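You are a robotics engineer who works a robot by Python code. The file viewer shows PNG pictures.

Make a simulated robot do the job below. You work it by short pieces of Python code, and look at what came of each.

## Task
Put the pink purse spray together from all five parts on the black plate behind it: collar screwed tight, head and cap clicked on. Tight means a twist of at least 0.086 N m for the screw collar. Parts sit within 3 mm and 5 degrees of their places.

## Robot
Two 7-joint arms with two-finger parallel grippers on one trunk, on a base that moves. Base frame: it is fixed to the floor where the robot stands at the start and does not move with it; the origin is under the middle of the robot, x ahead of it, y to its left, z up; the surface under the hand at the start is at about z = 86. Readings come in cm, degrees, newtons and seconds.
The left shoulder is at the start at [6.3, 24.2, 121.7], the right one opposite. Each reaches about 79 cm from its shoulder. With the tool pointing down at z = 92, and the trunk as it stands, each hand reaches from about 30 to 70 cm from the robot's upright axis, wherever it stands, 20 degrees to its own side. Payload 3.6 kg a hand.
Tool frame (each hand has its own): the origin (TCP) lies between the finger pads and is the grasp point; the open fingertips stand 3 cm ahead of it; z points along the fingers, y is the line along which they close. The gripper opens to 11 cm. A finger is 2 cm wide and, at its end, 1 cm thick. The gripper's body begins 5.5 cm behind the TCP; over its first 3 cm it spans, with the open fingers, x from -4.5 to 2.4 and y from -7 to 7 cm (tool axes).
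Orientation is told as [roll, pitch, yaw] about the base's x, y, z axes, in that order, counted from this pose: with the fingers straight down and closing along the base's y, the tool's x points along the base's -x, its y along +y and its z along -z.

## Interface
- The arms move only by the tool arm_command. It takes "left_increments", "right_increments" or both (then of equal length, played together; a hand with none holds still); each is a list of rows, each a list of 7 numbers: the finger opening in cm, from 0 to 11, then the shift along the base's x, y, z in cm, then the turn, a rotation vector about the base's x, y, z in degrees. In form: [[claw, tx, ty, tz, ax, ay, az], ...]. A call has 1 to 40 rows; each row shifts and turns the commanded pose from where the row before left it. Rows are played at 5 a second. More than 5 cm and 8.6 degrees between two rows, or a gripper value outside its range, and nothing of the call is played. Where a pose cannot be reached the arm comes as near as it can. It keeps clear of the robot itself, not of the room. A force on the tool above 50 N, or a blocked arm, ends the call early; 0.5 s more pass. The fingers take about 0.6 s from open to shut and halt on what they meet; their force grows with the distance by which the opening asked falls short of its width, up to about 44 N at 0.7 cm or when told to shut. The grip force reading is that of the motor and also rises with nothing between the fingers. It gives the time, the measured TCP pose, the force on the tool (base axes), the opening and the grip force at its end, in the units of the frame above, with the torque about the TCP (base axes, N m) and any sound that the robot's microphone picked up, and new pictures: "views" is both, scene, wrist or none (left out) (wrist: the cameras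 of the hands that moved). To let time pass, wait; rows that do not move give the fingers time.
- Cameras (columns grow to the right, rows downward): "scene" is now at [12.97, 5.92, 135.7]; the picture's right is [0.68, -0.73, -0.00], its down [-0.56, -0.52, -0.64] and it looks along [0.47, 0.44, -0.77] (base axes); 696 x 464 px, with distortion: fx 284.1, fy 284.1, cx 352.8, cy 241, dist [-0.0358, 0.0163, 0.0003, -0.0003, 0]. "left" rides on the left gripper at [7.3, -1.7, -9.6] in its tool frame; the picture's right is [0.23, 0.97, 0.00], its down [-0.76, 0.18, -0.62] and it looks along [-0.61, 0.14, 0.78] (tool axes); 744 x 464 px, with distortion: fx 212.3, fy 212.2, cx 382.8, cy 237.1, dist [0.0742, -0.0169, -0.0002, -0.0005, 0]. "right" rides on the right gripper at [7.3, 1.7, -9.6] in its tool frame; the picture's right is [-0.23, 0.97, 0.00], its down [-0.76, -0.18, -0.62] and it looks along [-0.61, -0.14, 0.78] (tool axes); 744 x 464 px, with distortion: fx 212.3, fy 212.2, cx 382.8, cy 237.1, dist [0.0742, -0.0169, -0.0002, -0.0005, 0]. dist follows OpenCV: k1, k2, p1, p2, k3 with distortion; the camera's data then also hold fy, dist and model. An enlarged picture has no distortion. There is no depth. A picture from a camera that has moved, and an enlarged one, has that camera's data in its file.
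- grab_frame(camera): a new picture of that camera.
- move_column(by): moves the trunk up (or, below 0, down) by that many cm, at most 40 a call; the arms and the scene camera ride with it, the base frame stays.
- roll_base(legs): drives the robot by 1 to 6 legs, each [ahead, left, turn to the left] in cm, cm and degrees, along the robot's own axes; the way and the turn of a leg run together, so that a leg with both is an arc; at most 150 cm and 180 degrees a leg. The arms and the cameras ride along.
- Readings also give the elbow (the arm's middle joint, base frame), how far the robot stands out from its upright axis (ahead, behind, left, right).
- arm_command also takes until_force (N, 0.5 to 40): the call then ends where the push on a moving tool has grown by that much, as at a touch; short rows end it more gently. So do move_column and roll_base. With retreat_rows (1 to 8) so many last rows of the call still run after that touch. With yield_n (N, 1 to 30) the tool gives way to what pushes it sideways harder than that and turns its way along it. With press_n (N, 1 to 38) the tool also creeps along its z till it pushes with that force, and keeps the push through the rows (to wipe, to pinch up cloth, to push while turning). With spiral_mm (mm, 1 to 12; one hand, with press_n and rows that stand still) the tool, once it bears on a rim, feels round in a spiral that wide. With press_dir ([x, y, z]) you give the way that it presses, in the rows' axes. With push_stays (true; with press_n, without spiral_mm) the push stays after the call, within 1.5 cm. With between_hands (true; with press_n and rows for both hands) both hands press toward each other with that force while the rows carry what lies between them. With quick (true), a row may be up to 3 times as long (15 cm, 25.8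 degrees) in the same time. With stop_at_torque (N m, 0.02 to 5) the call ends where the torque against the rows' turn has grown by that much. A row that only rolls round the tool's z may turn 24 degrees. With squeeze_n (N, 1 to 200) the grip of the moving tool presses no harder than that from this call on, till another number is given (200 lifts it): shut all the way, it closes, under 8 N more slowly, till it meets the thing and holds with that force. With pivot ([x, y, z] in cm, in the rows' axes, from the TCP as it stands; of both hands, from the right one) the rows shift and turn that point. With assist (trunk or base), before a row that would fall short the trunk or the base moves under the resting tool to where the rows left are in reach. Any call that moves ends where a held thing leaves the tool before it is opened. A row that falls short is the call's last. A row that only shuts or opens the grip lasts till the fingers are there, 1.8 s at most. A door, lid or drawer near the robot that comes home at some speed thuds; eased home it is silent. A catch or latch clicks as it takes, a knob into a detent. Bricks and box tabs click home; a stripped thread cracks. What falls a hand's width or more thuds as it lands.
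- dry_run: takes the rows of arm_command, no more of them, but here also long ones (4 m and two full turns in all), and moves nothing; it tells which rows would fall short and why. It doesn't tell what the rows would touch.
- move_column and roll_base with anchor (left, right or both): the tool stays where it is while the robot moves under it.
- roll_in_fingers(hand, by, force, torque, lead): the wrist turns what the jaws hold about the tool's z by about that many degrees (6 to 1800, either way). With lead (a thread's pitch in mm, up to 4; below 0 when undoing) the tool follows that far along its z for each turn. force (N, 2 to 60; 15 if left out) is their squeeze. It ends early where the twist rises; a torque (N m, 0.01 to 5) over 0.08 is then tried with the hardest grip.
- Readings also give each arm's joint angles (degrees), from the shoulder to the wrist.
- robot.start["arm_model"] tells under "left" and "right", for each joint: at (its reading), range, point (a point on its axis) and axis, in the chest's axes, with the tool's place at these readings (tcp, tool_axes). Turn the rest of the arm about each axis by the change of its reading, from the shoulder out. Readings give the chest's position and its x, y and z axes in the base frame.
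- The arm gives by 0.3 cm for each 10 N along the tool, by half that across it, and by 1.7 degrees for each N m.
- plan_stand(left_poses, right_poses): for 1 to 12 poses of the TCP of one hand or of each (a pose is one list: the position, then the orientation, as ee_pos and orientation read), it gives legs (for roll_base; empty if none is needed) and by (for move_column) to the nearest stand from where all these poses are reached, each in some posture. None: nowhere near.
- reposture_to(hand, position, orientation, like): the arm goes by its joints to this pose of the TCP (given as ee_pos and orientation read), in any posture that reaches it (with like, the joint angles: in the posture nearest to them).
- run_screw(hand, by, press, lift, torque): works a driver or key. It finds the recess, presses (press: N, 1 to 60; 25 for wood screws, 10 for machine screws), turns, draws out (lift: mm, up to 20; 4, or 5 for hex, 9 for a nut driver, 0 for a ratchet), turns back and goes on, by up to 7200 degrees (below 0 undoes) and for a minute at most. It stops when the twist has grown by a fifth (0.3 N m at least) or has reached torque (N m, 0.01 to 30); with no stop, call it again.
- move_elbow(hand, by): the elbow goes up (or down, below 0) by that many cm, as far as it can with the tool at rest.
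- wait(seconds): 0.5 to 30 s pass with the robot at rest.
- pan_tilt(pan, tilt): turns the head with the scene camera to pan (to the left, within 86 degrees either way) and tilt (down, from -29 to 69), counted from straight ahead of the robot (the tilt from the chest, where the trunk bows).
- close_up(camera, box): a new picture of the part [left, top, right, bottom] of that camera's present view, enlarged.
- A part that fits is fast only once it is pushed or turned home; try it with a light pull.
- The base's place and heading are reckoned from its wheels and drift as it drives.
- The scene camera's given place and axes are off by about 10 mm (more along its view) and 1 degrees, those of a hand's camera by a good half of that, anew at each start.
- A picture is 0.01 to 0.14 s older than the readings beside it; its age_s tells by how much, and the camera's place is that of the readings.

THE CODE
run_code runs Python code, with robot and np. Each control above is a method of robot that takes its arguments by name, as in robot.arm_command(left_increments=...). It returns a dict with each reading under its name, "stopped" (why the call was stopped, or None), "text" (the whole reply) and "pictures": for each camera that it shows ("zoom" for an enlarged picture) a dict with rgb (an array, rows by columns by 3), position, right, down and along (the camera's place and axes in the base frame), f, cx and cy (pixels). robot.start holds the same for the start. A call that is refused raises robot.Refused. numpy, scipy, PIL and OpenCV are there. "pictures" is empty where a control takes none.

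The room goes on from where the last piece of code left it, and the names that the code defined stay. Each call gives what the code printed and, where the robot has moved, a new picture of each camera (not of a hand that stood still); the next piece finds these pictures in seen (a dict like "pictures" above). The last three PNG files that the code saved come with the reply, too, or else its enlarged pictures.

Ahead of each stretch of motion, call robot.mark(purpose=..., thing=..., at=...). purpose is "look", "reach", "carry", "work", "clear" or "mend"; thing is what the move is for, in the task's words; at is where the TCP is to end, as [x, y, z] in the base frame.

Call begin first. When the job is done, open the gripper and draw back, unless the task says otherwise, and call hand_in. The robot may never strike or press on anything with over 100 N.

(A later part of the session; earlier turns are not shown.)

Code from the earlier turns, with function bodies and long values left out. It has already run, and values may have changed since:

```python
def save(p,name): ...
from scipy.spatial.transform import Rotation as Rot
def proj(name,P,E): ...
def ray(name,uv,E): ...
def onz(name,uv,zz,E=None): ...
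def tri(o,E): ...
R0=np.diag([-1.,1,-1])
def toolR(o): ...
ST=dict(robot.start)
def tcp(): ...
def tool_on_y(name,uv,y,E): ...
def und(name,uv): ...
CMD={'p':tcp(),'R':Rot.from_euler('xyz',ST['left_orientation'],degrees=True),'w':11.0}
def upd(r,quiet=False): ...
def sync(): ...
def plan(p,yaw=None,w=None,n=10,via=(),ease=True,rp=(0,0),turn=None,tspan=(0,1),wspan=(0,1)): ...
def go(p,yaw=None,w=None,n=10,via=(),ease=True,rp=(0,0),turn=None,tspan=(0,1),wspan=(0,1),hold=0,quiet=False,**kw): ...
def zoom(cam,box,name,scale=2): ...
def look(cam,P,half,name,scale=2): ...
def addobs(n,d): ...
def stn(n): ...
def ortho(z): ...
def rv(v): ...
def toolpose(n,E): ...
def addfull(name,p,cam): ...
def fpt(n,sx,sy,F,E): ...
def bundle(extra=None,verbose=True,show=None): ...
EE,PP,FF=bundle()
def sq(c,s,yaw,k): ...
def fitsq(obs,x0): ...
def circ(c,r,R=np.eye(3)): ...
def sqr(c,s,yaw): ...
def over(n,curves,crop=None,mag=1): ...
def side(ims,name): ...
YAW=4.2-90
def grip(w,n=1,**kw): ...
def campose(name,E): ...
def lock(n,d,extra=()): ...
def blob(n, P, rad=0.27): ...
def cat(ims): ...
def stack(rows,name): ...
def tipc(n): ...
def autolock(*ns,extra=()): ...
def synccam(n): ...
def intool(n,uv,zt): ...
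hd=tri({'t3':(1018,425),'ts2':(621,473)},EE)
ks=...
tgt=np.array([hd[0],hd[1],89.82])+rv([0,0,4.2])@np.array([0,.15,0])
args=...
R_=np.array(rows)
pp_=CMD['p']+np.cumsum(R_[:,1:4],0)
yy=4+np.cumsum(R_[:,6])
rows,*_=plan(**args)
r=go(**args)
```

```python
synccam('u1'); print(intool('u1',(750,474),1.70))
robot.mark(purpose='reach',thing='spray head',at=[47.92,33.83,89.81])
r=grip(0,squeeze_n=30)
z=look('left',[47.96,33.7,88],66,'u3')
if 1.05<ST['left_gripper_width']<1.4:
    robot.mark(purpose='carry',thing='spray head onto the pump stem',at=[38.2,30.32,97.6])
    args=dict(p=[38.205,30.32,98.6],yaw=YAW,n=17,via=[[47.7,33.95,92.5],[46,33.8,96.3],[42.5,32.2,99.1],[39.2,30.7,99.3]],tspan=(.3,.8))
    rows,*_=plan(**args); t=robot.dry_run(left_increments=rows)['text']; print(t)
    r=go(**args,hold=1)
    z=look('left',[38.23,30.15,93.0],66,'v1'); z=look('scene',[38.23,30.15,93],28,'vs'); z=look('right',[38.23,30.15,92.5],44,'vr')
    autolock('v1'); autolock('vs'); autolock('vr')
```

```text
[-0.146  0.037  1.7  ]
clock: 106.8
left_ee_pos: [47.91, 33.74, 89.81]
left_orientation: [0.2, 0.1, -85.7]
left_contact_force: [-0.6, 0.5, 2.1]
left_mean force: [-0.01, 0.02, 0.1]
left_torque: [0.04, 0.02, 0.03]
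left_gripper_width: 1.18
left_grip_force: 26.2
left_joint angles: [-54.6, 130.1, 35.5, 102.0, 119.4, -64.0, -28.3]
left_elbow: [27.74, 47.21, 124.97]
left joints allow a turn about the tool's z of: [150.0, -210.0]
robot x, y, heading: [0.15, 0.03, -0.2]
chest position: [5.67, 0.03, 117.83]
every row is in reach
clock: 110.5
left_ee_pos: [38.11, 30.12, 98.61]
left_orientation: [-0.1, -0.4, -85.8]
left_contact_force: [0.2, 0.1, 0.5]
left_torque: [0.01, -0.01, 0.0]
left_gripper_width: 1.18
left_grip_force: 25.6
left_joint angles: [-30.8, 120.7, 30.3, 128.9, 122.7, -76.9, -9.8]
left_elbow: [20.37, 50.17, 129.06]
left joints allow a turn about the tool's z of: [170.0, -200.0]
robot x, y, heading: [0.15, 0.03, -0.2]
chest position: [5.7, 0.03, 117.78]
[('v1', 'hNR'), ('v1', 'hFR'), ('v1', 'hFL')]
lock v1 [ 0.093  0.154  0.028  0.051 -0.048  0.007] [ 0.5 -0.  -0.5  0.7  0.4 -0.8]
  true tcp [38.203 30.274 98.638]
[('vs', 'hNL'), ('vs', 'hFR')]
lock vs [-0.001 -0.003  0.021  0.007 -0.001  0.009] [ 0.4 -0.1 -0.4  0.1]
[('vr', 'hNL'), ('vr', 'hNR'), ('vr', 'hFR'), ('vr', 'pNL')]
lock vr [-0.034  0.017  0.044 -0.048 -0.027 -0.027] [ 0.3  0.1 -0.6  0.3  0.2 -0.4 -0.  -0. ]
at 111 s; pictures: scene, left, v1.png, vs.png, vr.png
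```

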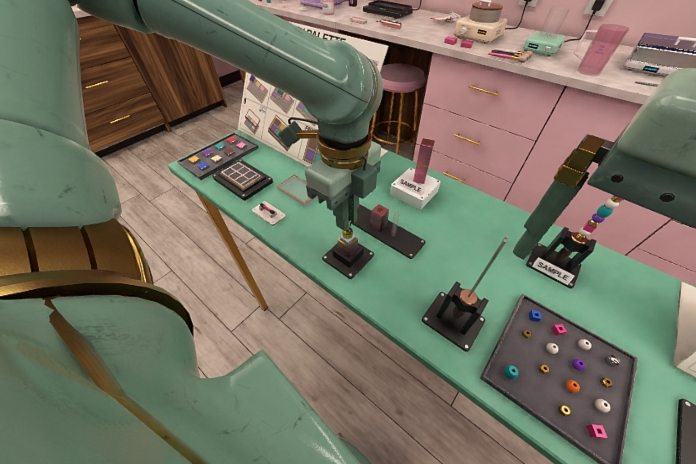

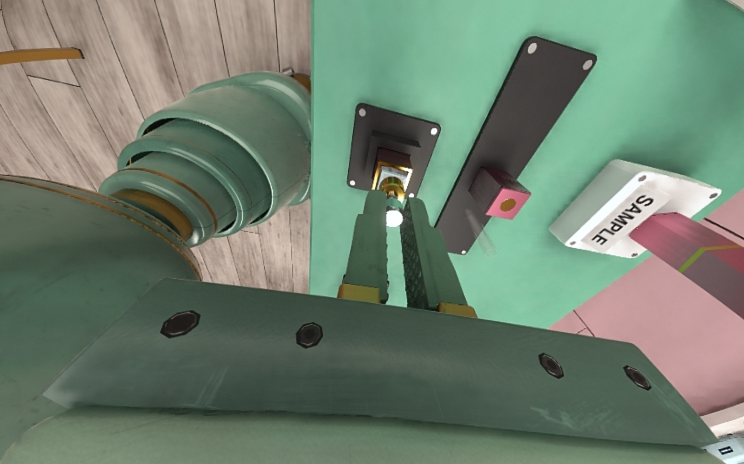

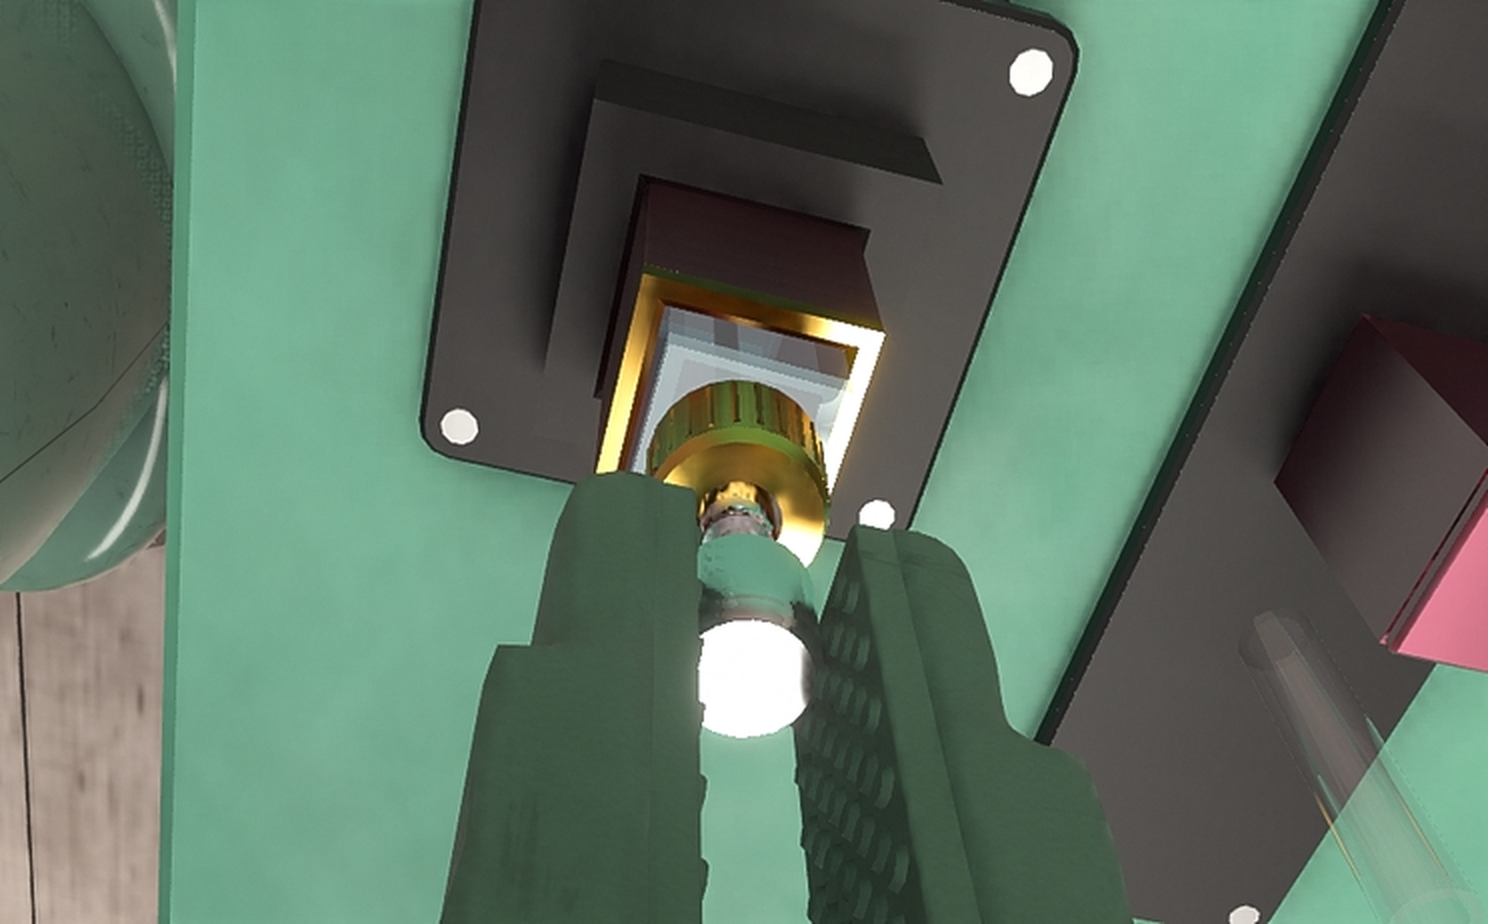

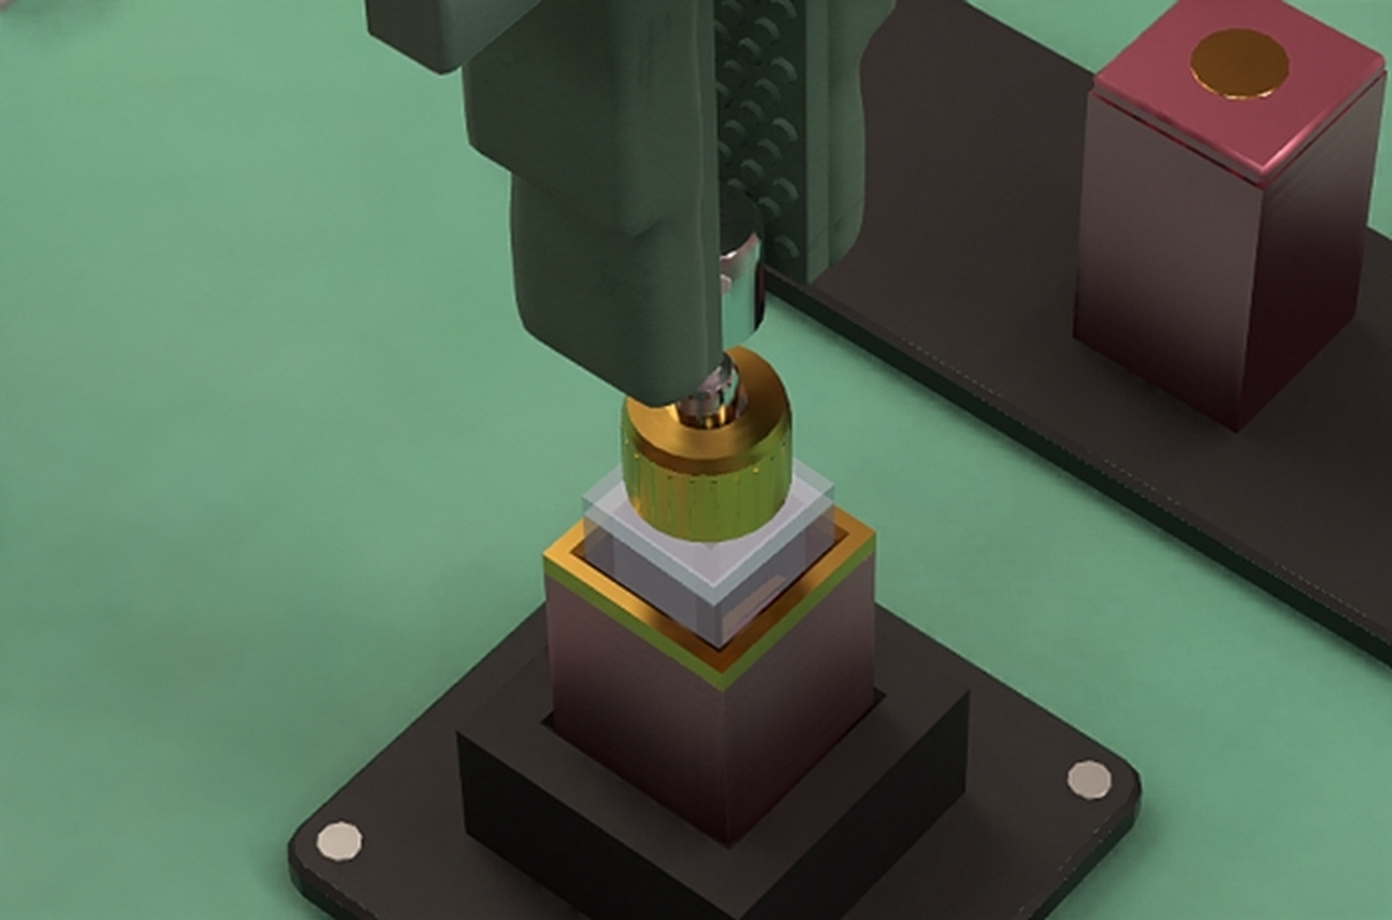

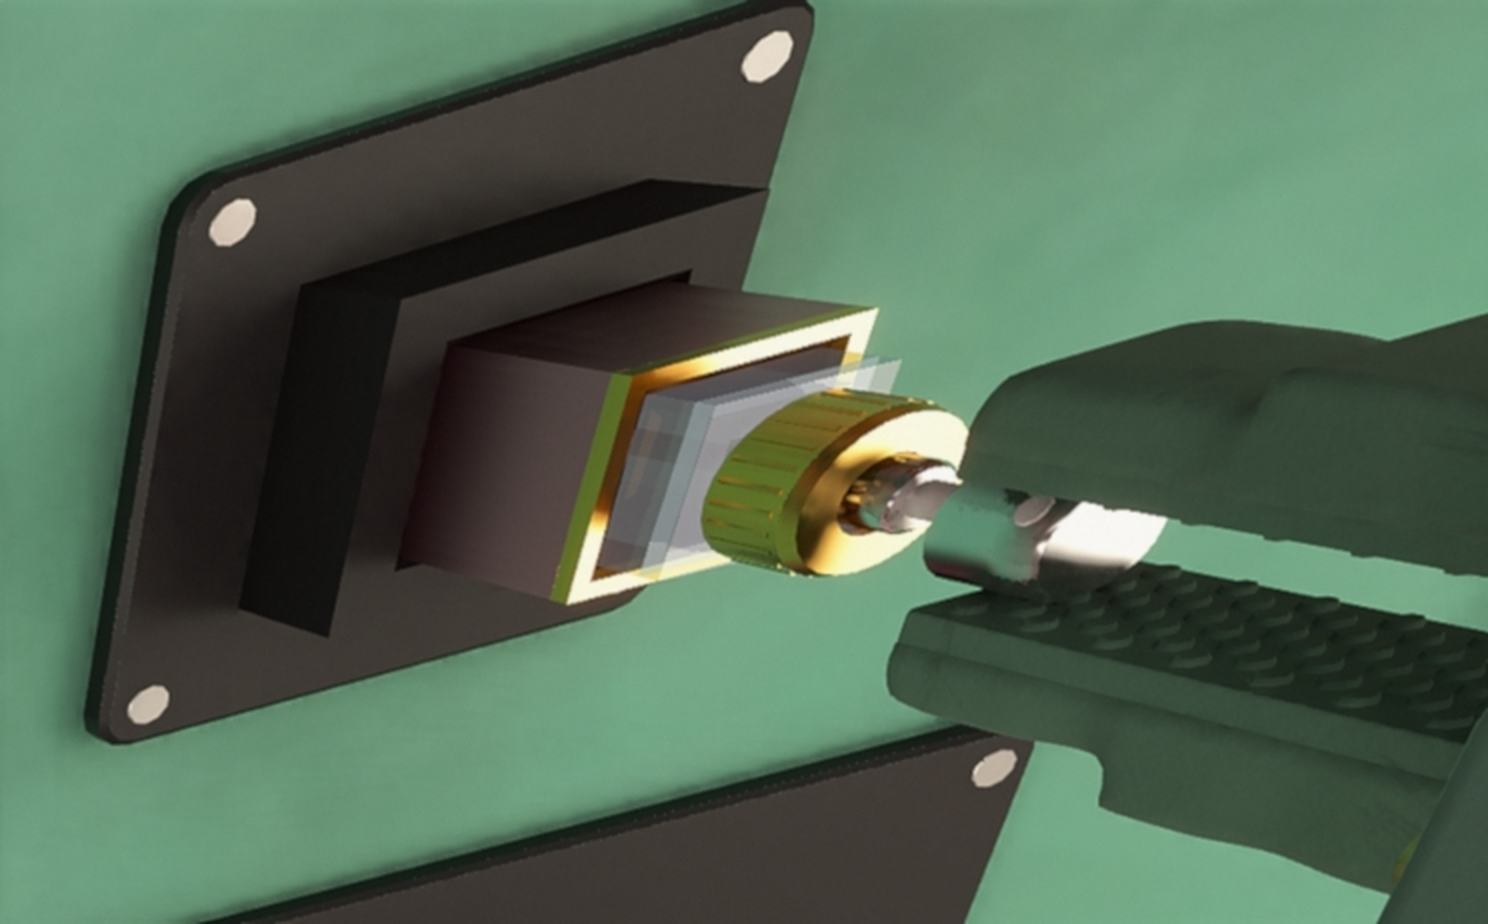

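```python
h=intool('v1',(746,678),1.70); p,T=toolpose('v1',EE); print(h,p+T@h,p+T@(h+[0,0,1.28]),Rot.from_matrix(T@R0.T).as_euler('xyz',degrees=True))
ax=[38.212,30.16]; zt=p[2]-1.70
cv=[circ([*ax,zt],.57),circ([*ax,zt-1.28],.65),circ([*ax,94.174],.83),circ([*ax,94.174],.42),circ([*ax,92.89],.92)]
side([over(n,cv,30,2) for n in ('vs','v1','vr')],'o5')
```

```text
[-0.11  -0.006  1.7  ] [38.205 30.153 96.939] [38.204 30.145 95.659] [ -0.048  -0.353 -85.794]
at 111 s; pictures: o5.png
```

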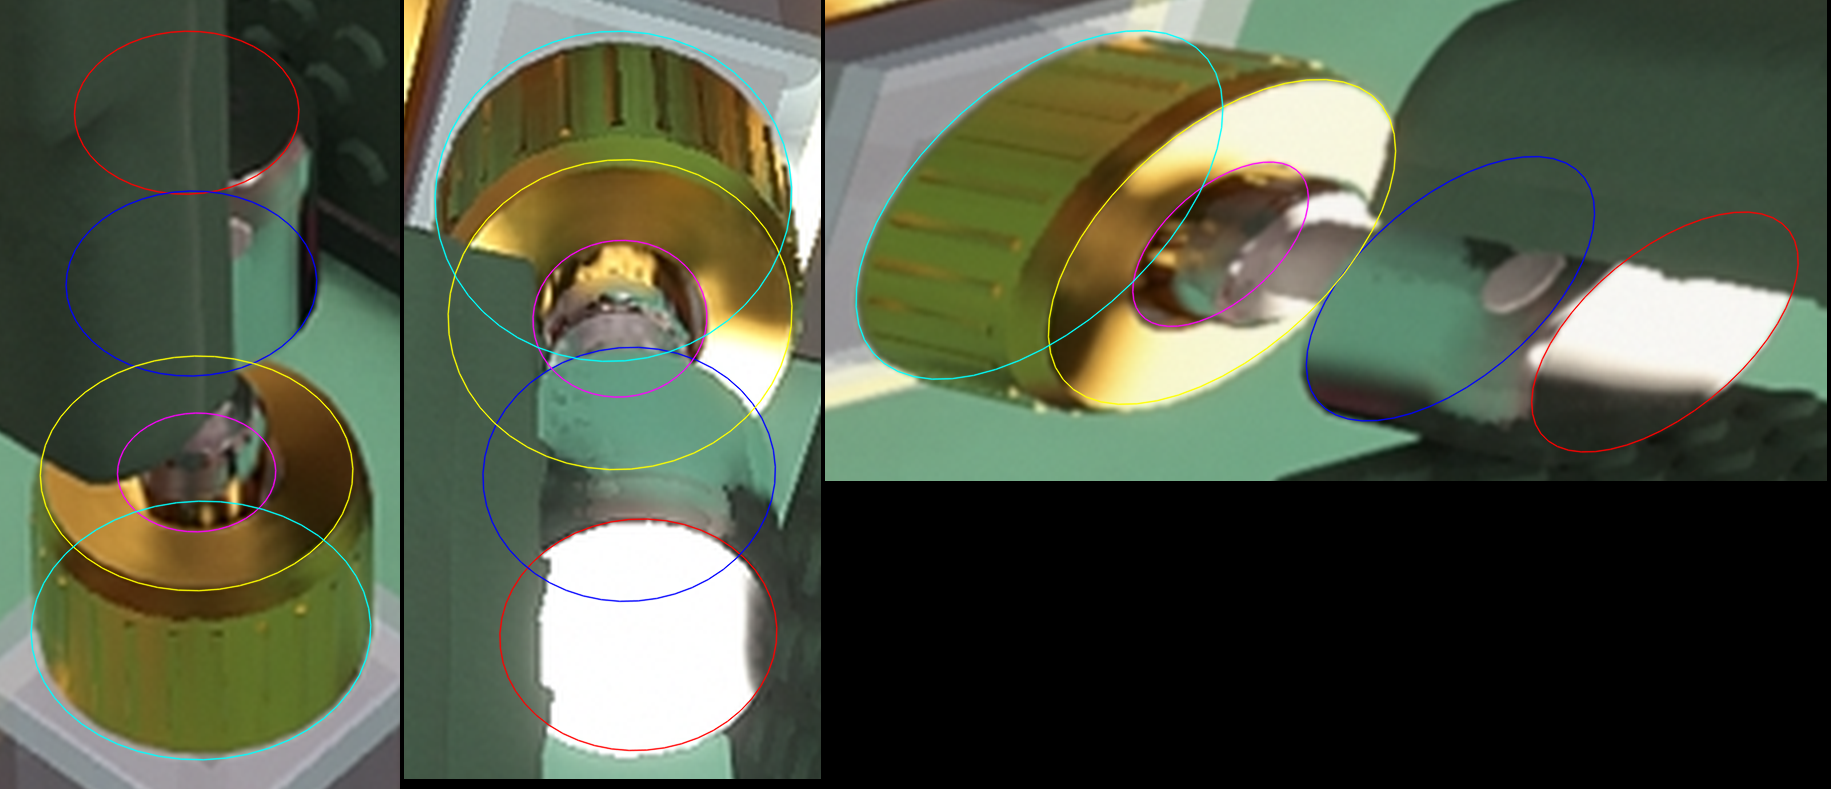

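```python
synccam('v1')
r=go(CMD['p']+np.array([0,0,-1.25]),n=10,ease=False,until_force=8)
z=look('left',[38.23,30.15,92.5],66,'w1'); z=look('scene',[38.23,30.15,93],28,'ws'); z=look('right',[38.23,30.15,92.5],44,'wr')
autolock('w1'); autolock('ws'); autolock('wr')
```

```text
clock: 113.0
left_ee_pos: [38.09, 30.3, 98.07]
left_orientation: [-0.1, -0.4, -85.8]
left_contact_force: [-0.5, 0.9, -0.2]
left_torque: [0.0, -0.02, 0.0]
left_gripper_width: 1.18
left_grip_force: 26.2
left_joint angles: [-31.8, 120.9, 30.1, 128.9, 121.3, -75.7, -9.7]
left_elbow: [20.67, 50.15, 128.84]
left joints allow a turn about the tool's z of: [170.0, -200.0]
robot x, y, heading: [0.15, 0.03, -0.2]
chest position: [5.69, 0.03, 117.78]
stopped in row 10 (left hand): the force on the tool changed by as much as was asked; the commanded pose now lies on the row's line, as far along as the tool got
STOPPED stopped in row 10 (left hand): the force on the tool changed by as much as was asked; the commanded pose now lies on the row's line, as far along as the tool got
[('w1', 'hNR'), ('w1', 'hFL')]
lock w1 [ 0.103  0.003 -0.048  0.004 -0.043  0.019] [ 0.5 -0.1 -0.2  0.1]
  true tcp [38.193 30.303 98.022]
[('ws', 'hNL'), ('ws', 'hFR')]
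lock ws [ 0.001 -0.001  0.02   0.003  0.001  0.008] [ 0.4 -0.1 -0.4  0.1]
[('wr', 'hNL'), ('wr', 'hNR'), ('wr', 'hFR'), ('wr', 'pNL')]
lock wr [-0.039  0.01   0.052 -0.057 -0.022 -0.029] [ 0.2  0.2 -0.5  0.3  0.1 -0.6  0.1  0. ]
at 113 s; pictures: scene, left, w1.png, ws.png, wr.png
```

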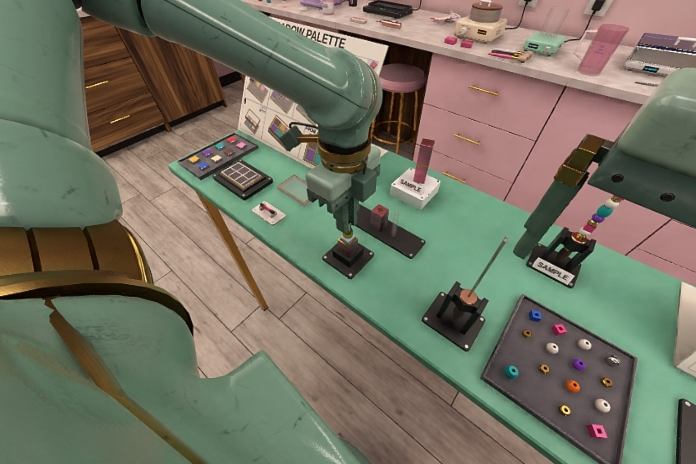

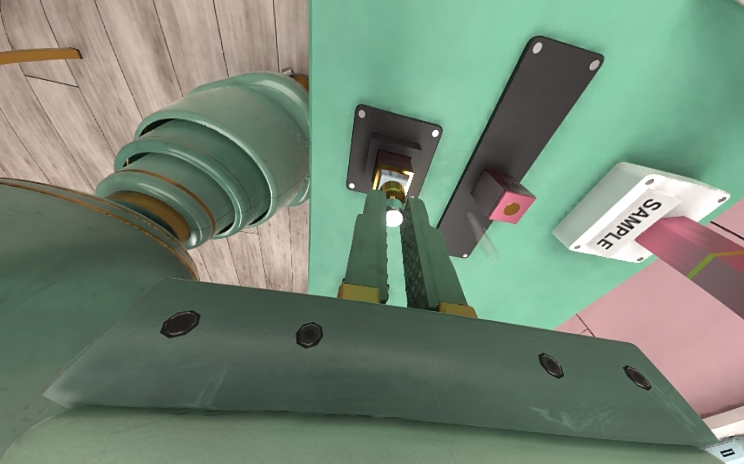

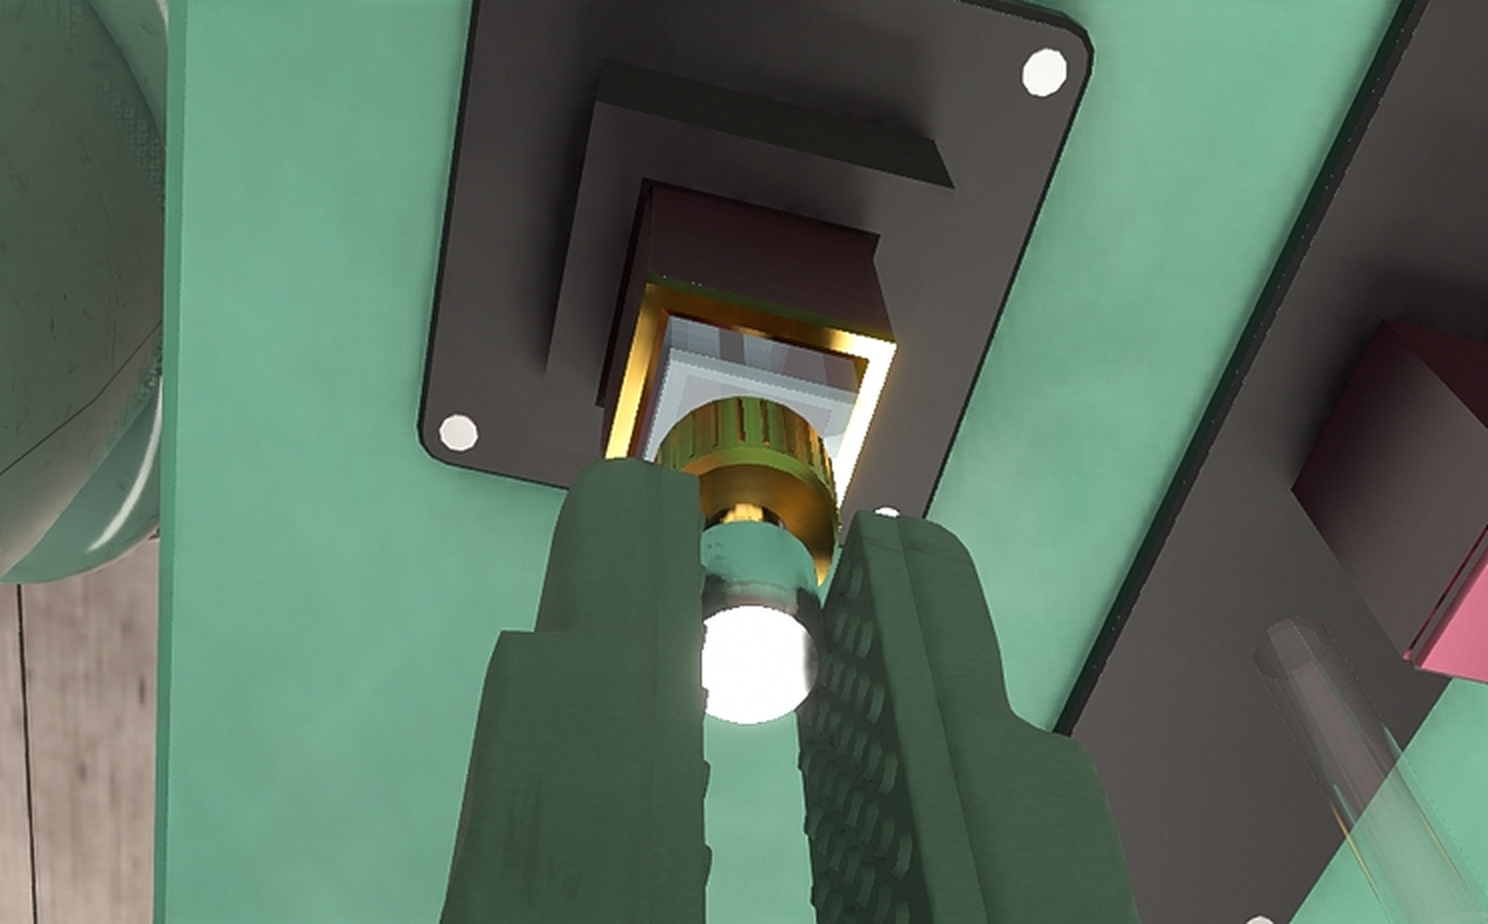

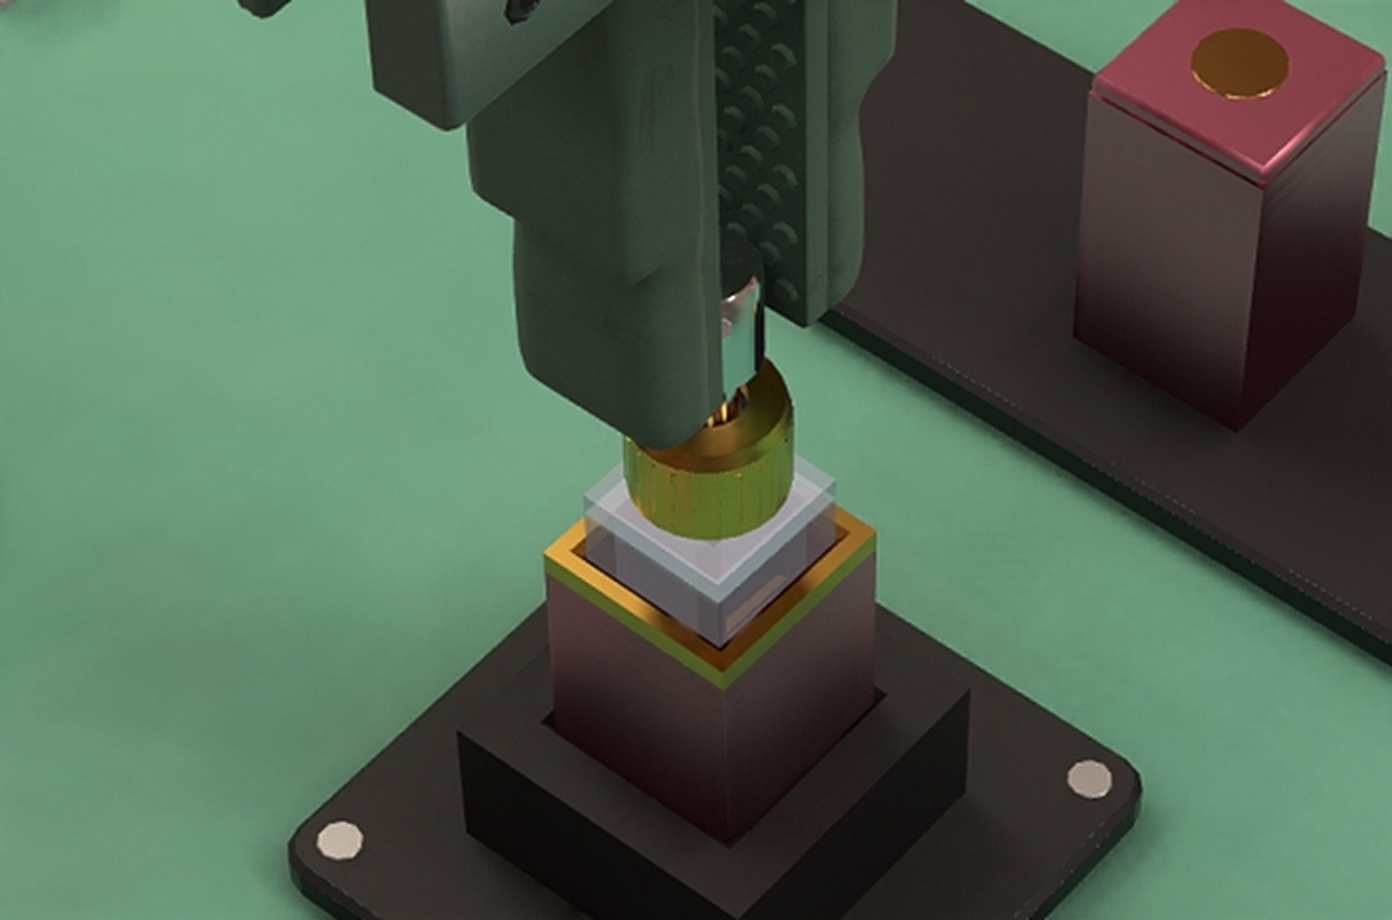

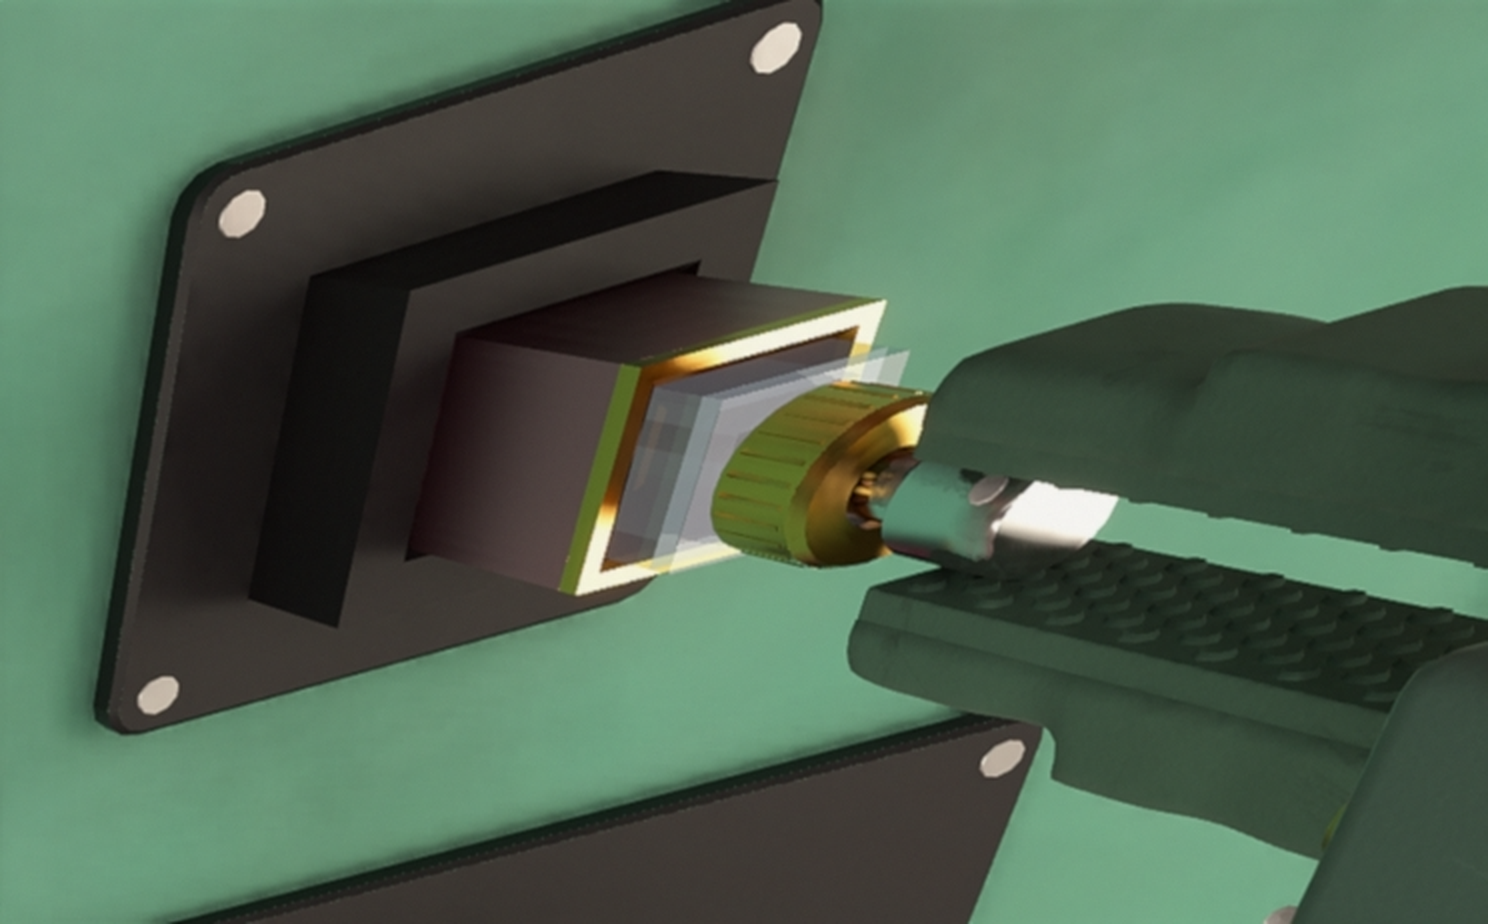

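```python
robot.mark(purpose='work',thing='spray head',at=[38.2,30.3,97.7])
r=robot.arm_command(left_increments=[[0,0,0,0,0,0,0]]*6,press_n=20); upd(r)
z=look('left',[38.23,30.15,92.5],66,'w1'); z=look('scene',[38.23,30.15,93],28,'ws'); z=look('right',[38.23,30.15,92.5],44,'wr')
autolock('w1'); autolock('ws'); autolock('wr')
```

```text
clock: 114.3
left_ee_pos: [38.18, 30.24, 97.49]
left_orientation: [0.2, -0.4, -85.8]
left_contact_force: [-0.3, 1.8, 16.4]
left_mean force: [-0.07, 0.96, 13.95]
left_torque: [0.0, -0.01, -0.03]
left_gripper_width: 1.18
left_grip_force: 26.2
left_joint angles: [-32.7, 121.0, 29.9, 128.8, 119.9, -74.7, -9.7]
left_elbow: [21.1, 50.08, 128.89]
left joints allow a turn about the tool's z of: [170.0, -200.0]
robot x, y, heading: [0.15, 0.03, -0.2]
chest position: [5.53, -0.04, 118.02]
heard: snap
[('w1', 'hNR'), ('w1', 'hFL')]
lock w1 [ 0.024 -0.003  0.021 -0.004 -0.007  0.008] [-0.   0.1  0.1 -0.1]
  true tcp [38.204 30.237 97.511]
[('ws', 'hNL'), ('ws', 'hFR')]
lock ws [ 0.    -0.001  0.028  0.005 -0.     0.005] [ 0.5 -0.1 -0.5  0.1]
[('wr', 'hNL'), ('wr', 'hNR'), ('wr', 'hFR')]
lock wr [-0.077  0.03  -0.019  0.026 -0.025  0.014] [ 0.8 -0.  -0.6  0.1 -0.4  0. ]
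at 114 s; pictures: scene, left, w1.png, ws.png, wr.png
```

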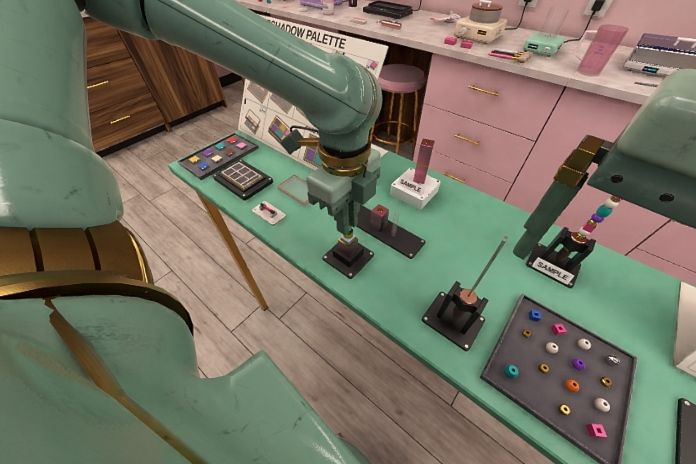

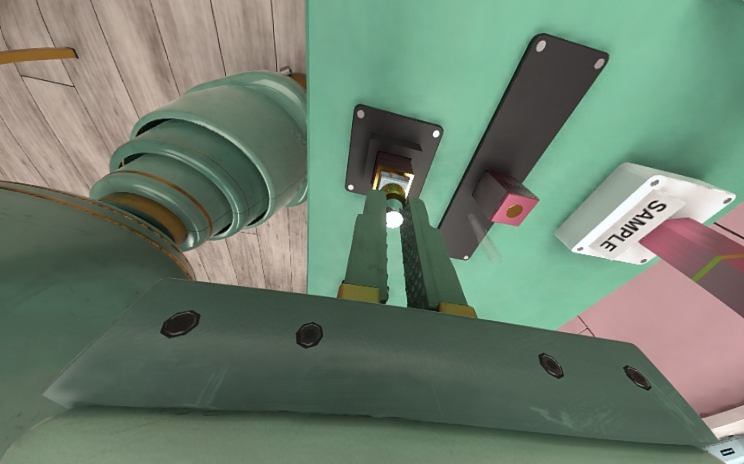

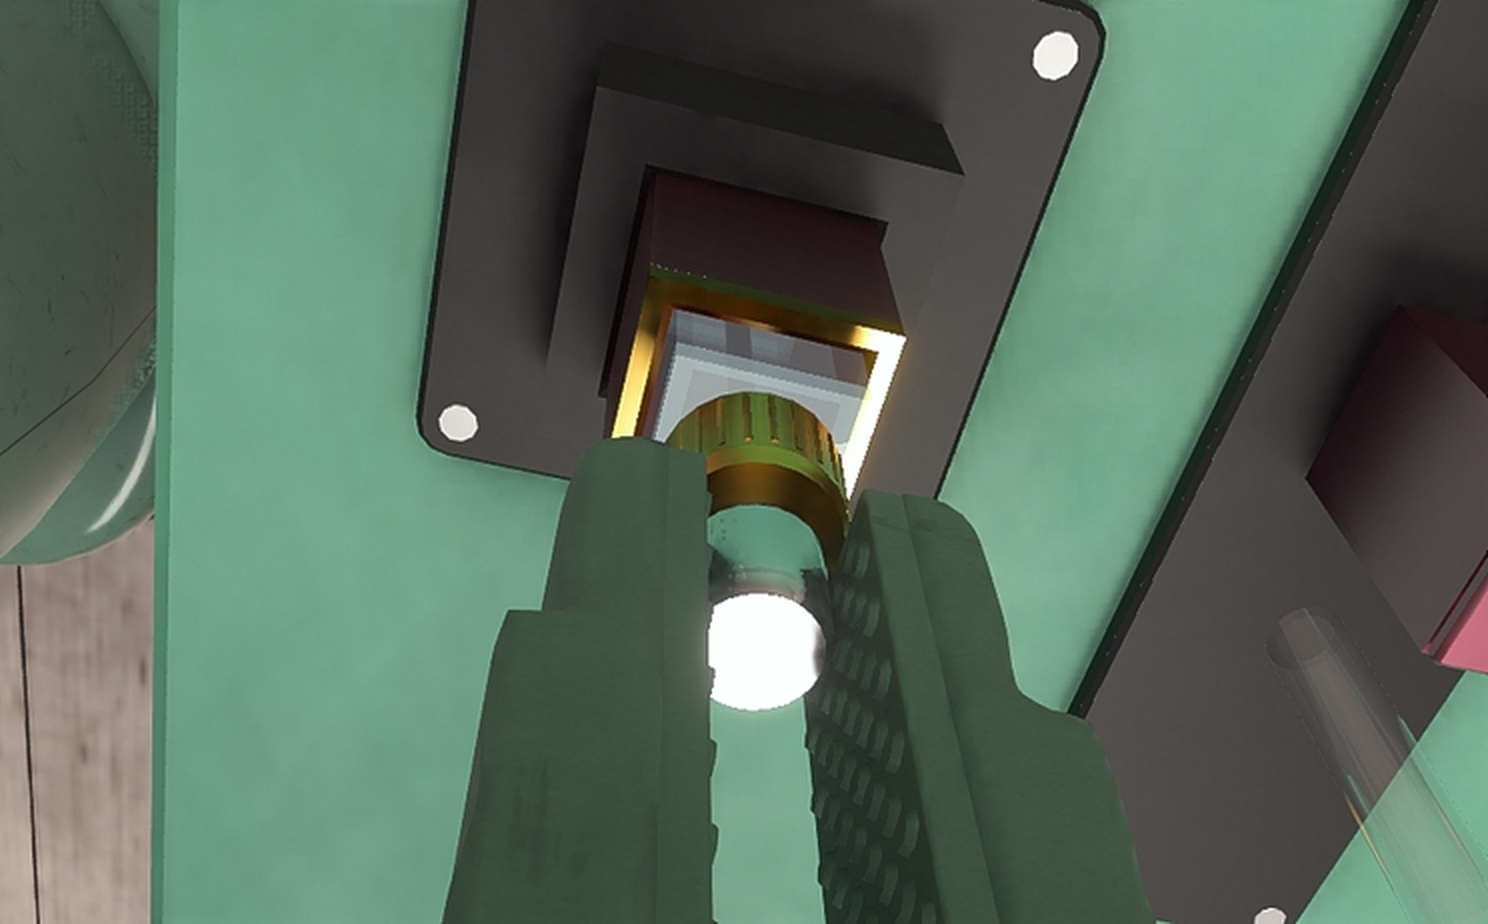

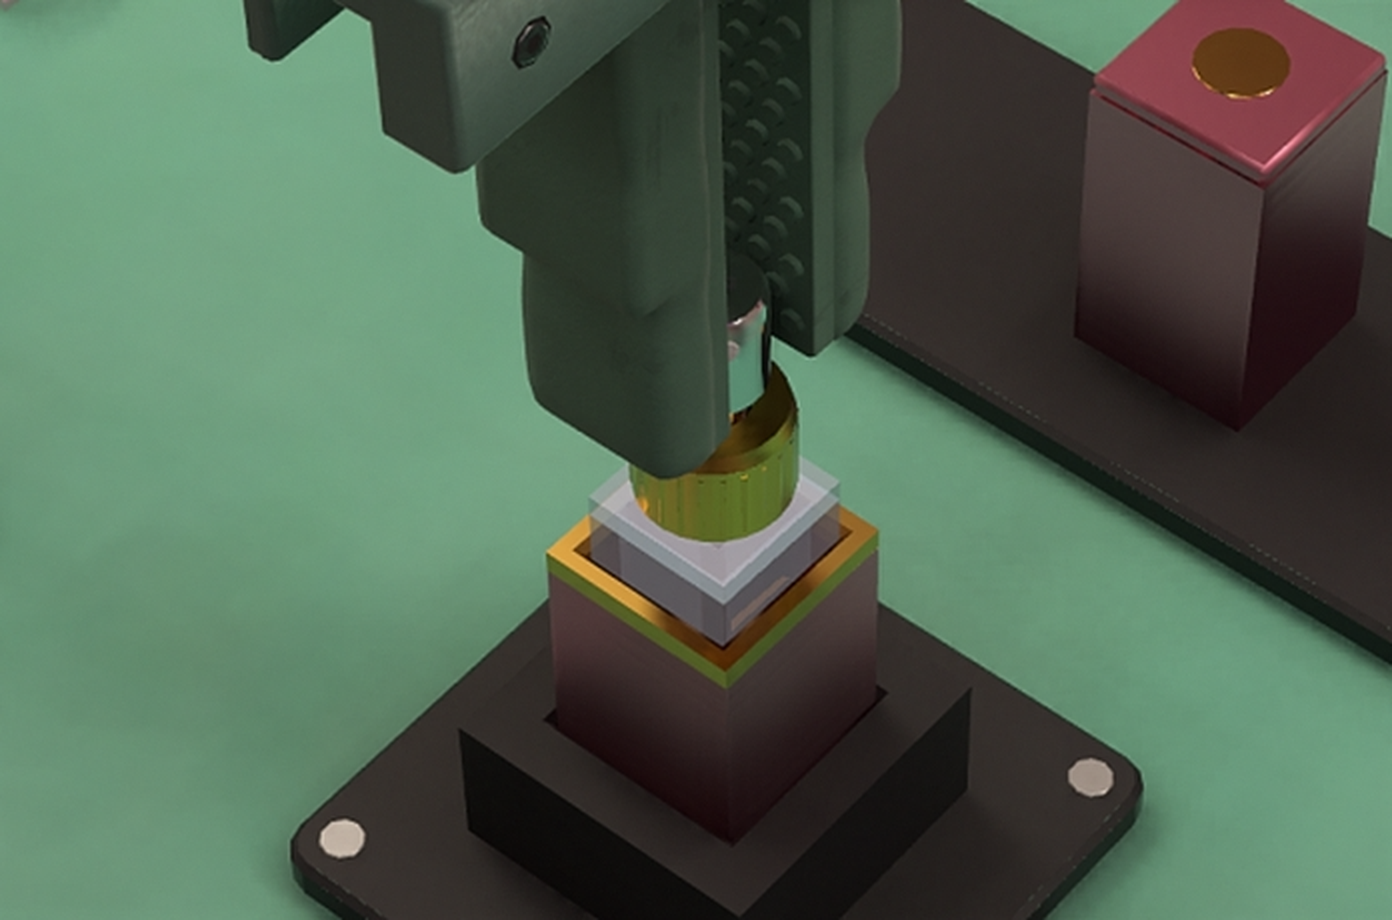

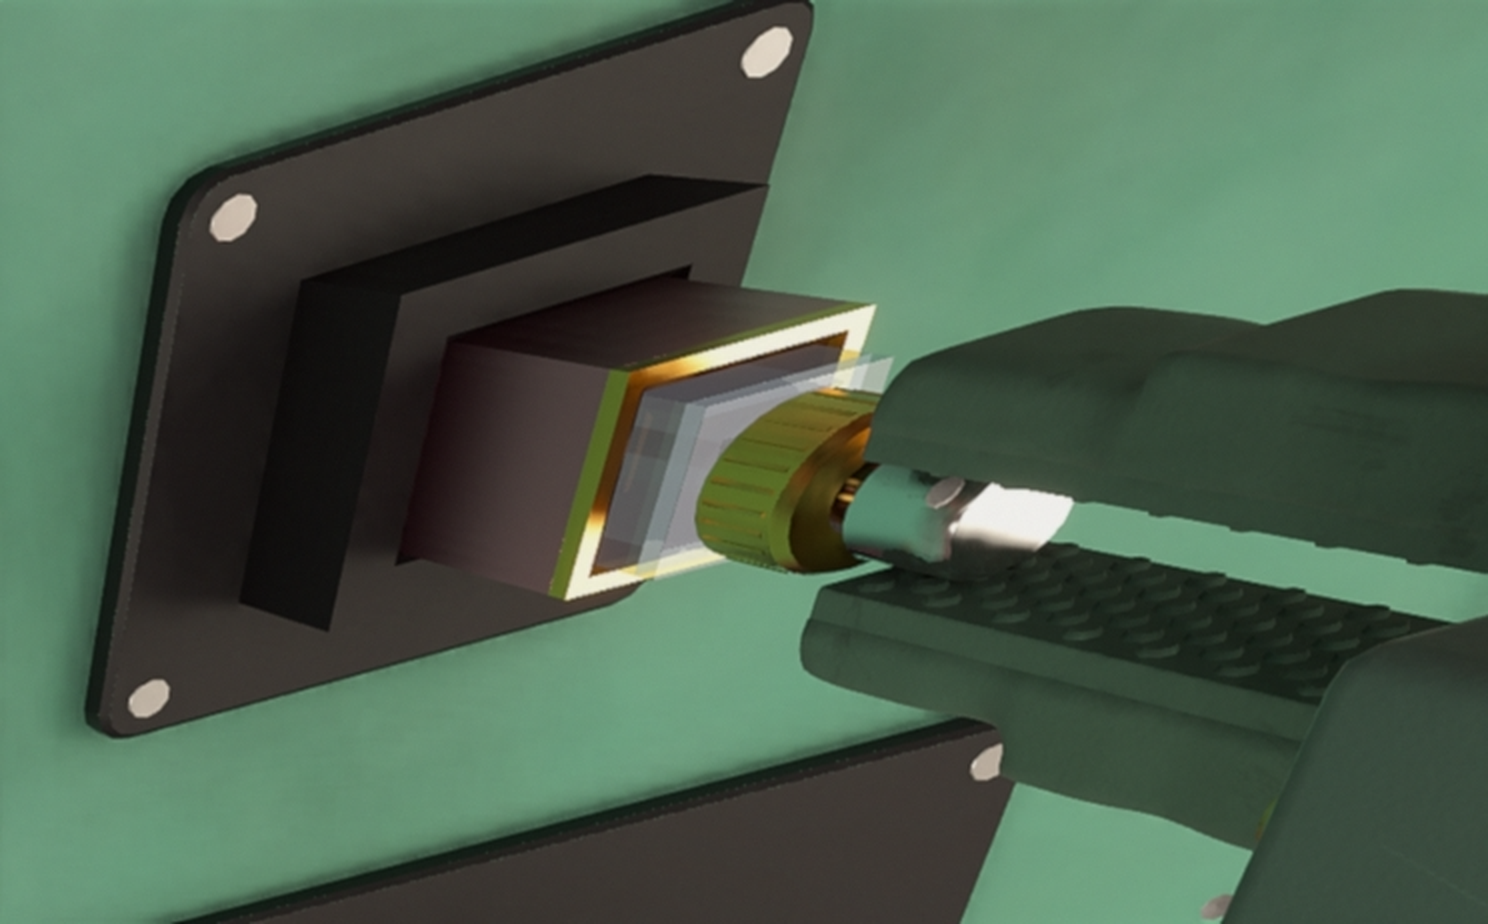

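```python
robot.mark(purpose='work',thing='spray head (light pull to check it)',at=[38.2,30.25,97.85])
r=robot.arm_command(left_increments=[[0,0,0,.1,0,0,0]]*3+[[0,0,0,0,0,0,0]]*2); upd(r)
z=look('left',[38.23,30.15,92.5],66,'x1'); z=look('scene',[38.23,30.15,93],28,'xs'); z=look('right',[38.23,30.15,92.5],44,'xr')
autolock('x1'); autolock('xs'); autolock('xr')
```

```text
clock: 115.4
left_ee_pos: [38.19, 30.24, 97.49]
left_orientation: [0.1, -0.4, -85.8]
left_contact_force: [0.0, 0.4, 11.3]
left_mean force: [0.17, 0.33, 11.46]
left_torque: [0.0, 0.0, 0.02]
left_gripper_width: 1.18
left_grip_force: 25.3
left_joint angles: [-32.6, 121.0, 29.8, 128.8, 120.0, -74.7, -9.7]
left_elbow: [21.1, 50.08, 128.89]
left joints allow a turn about the tool's z of: [170.0, -200.0]
robot x, y, heading: [0.15, 0.03, -0.2]
chest position: [5.56, -0.03, 118.01]
[('x1', 'hNR'), ('x1', 'hFL')]
lock x1 [ 0.028 -0.002  0.021 -0.007 -0.006  0.02 ] [ 0.   0.2  0.  -0.2]
  true tcp [38.218 30.238 97.511]
[('xs', 'hNL'), ('xs', 'hFR')]
lock xs [ 0.001 -0.003  0.025  0.008  0.001  0.011] [ 0.5 -0.1 -0.5  0.1]
[('xr', 'hNL'), ('xr', 'hNR'), ('xr', 'hFR')]
lock xr [-0.077  0.028 -0.015  0.013 -0.026  0.001] [ 0.7 -0.  -0.6  0.  -0.3  0.1]
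at 115 s; pictures: scene, x1.png, xs.png, xr.png
```

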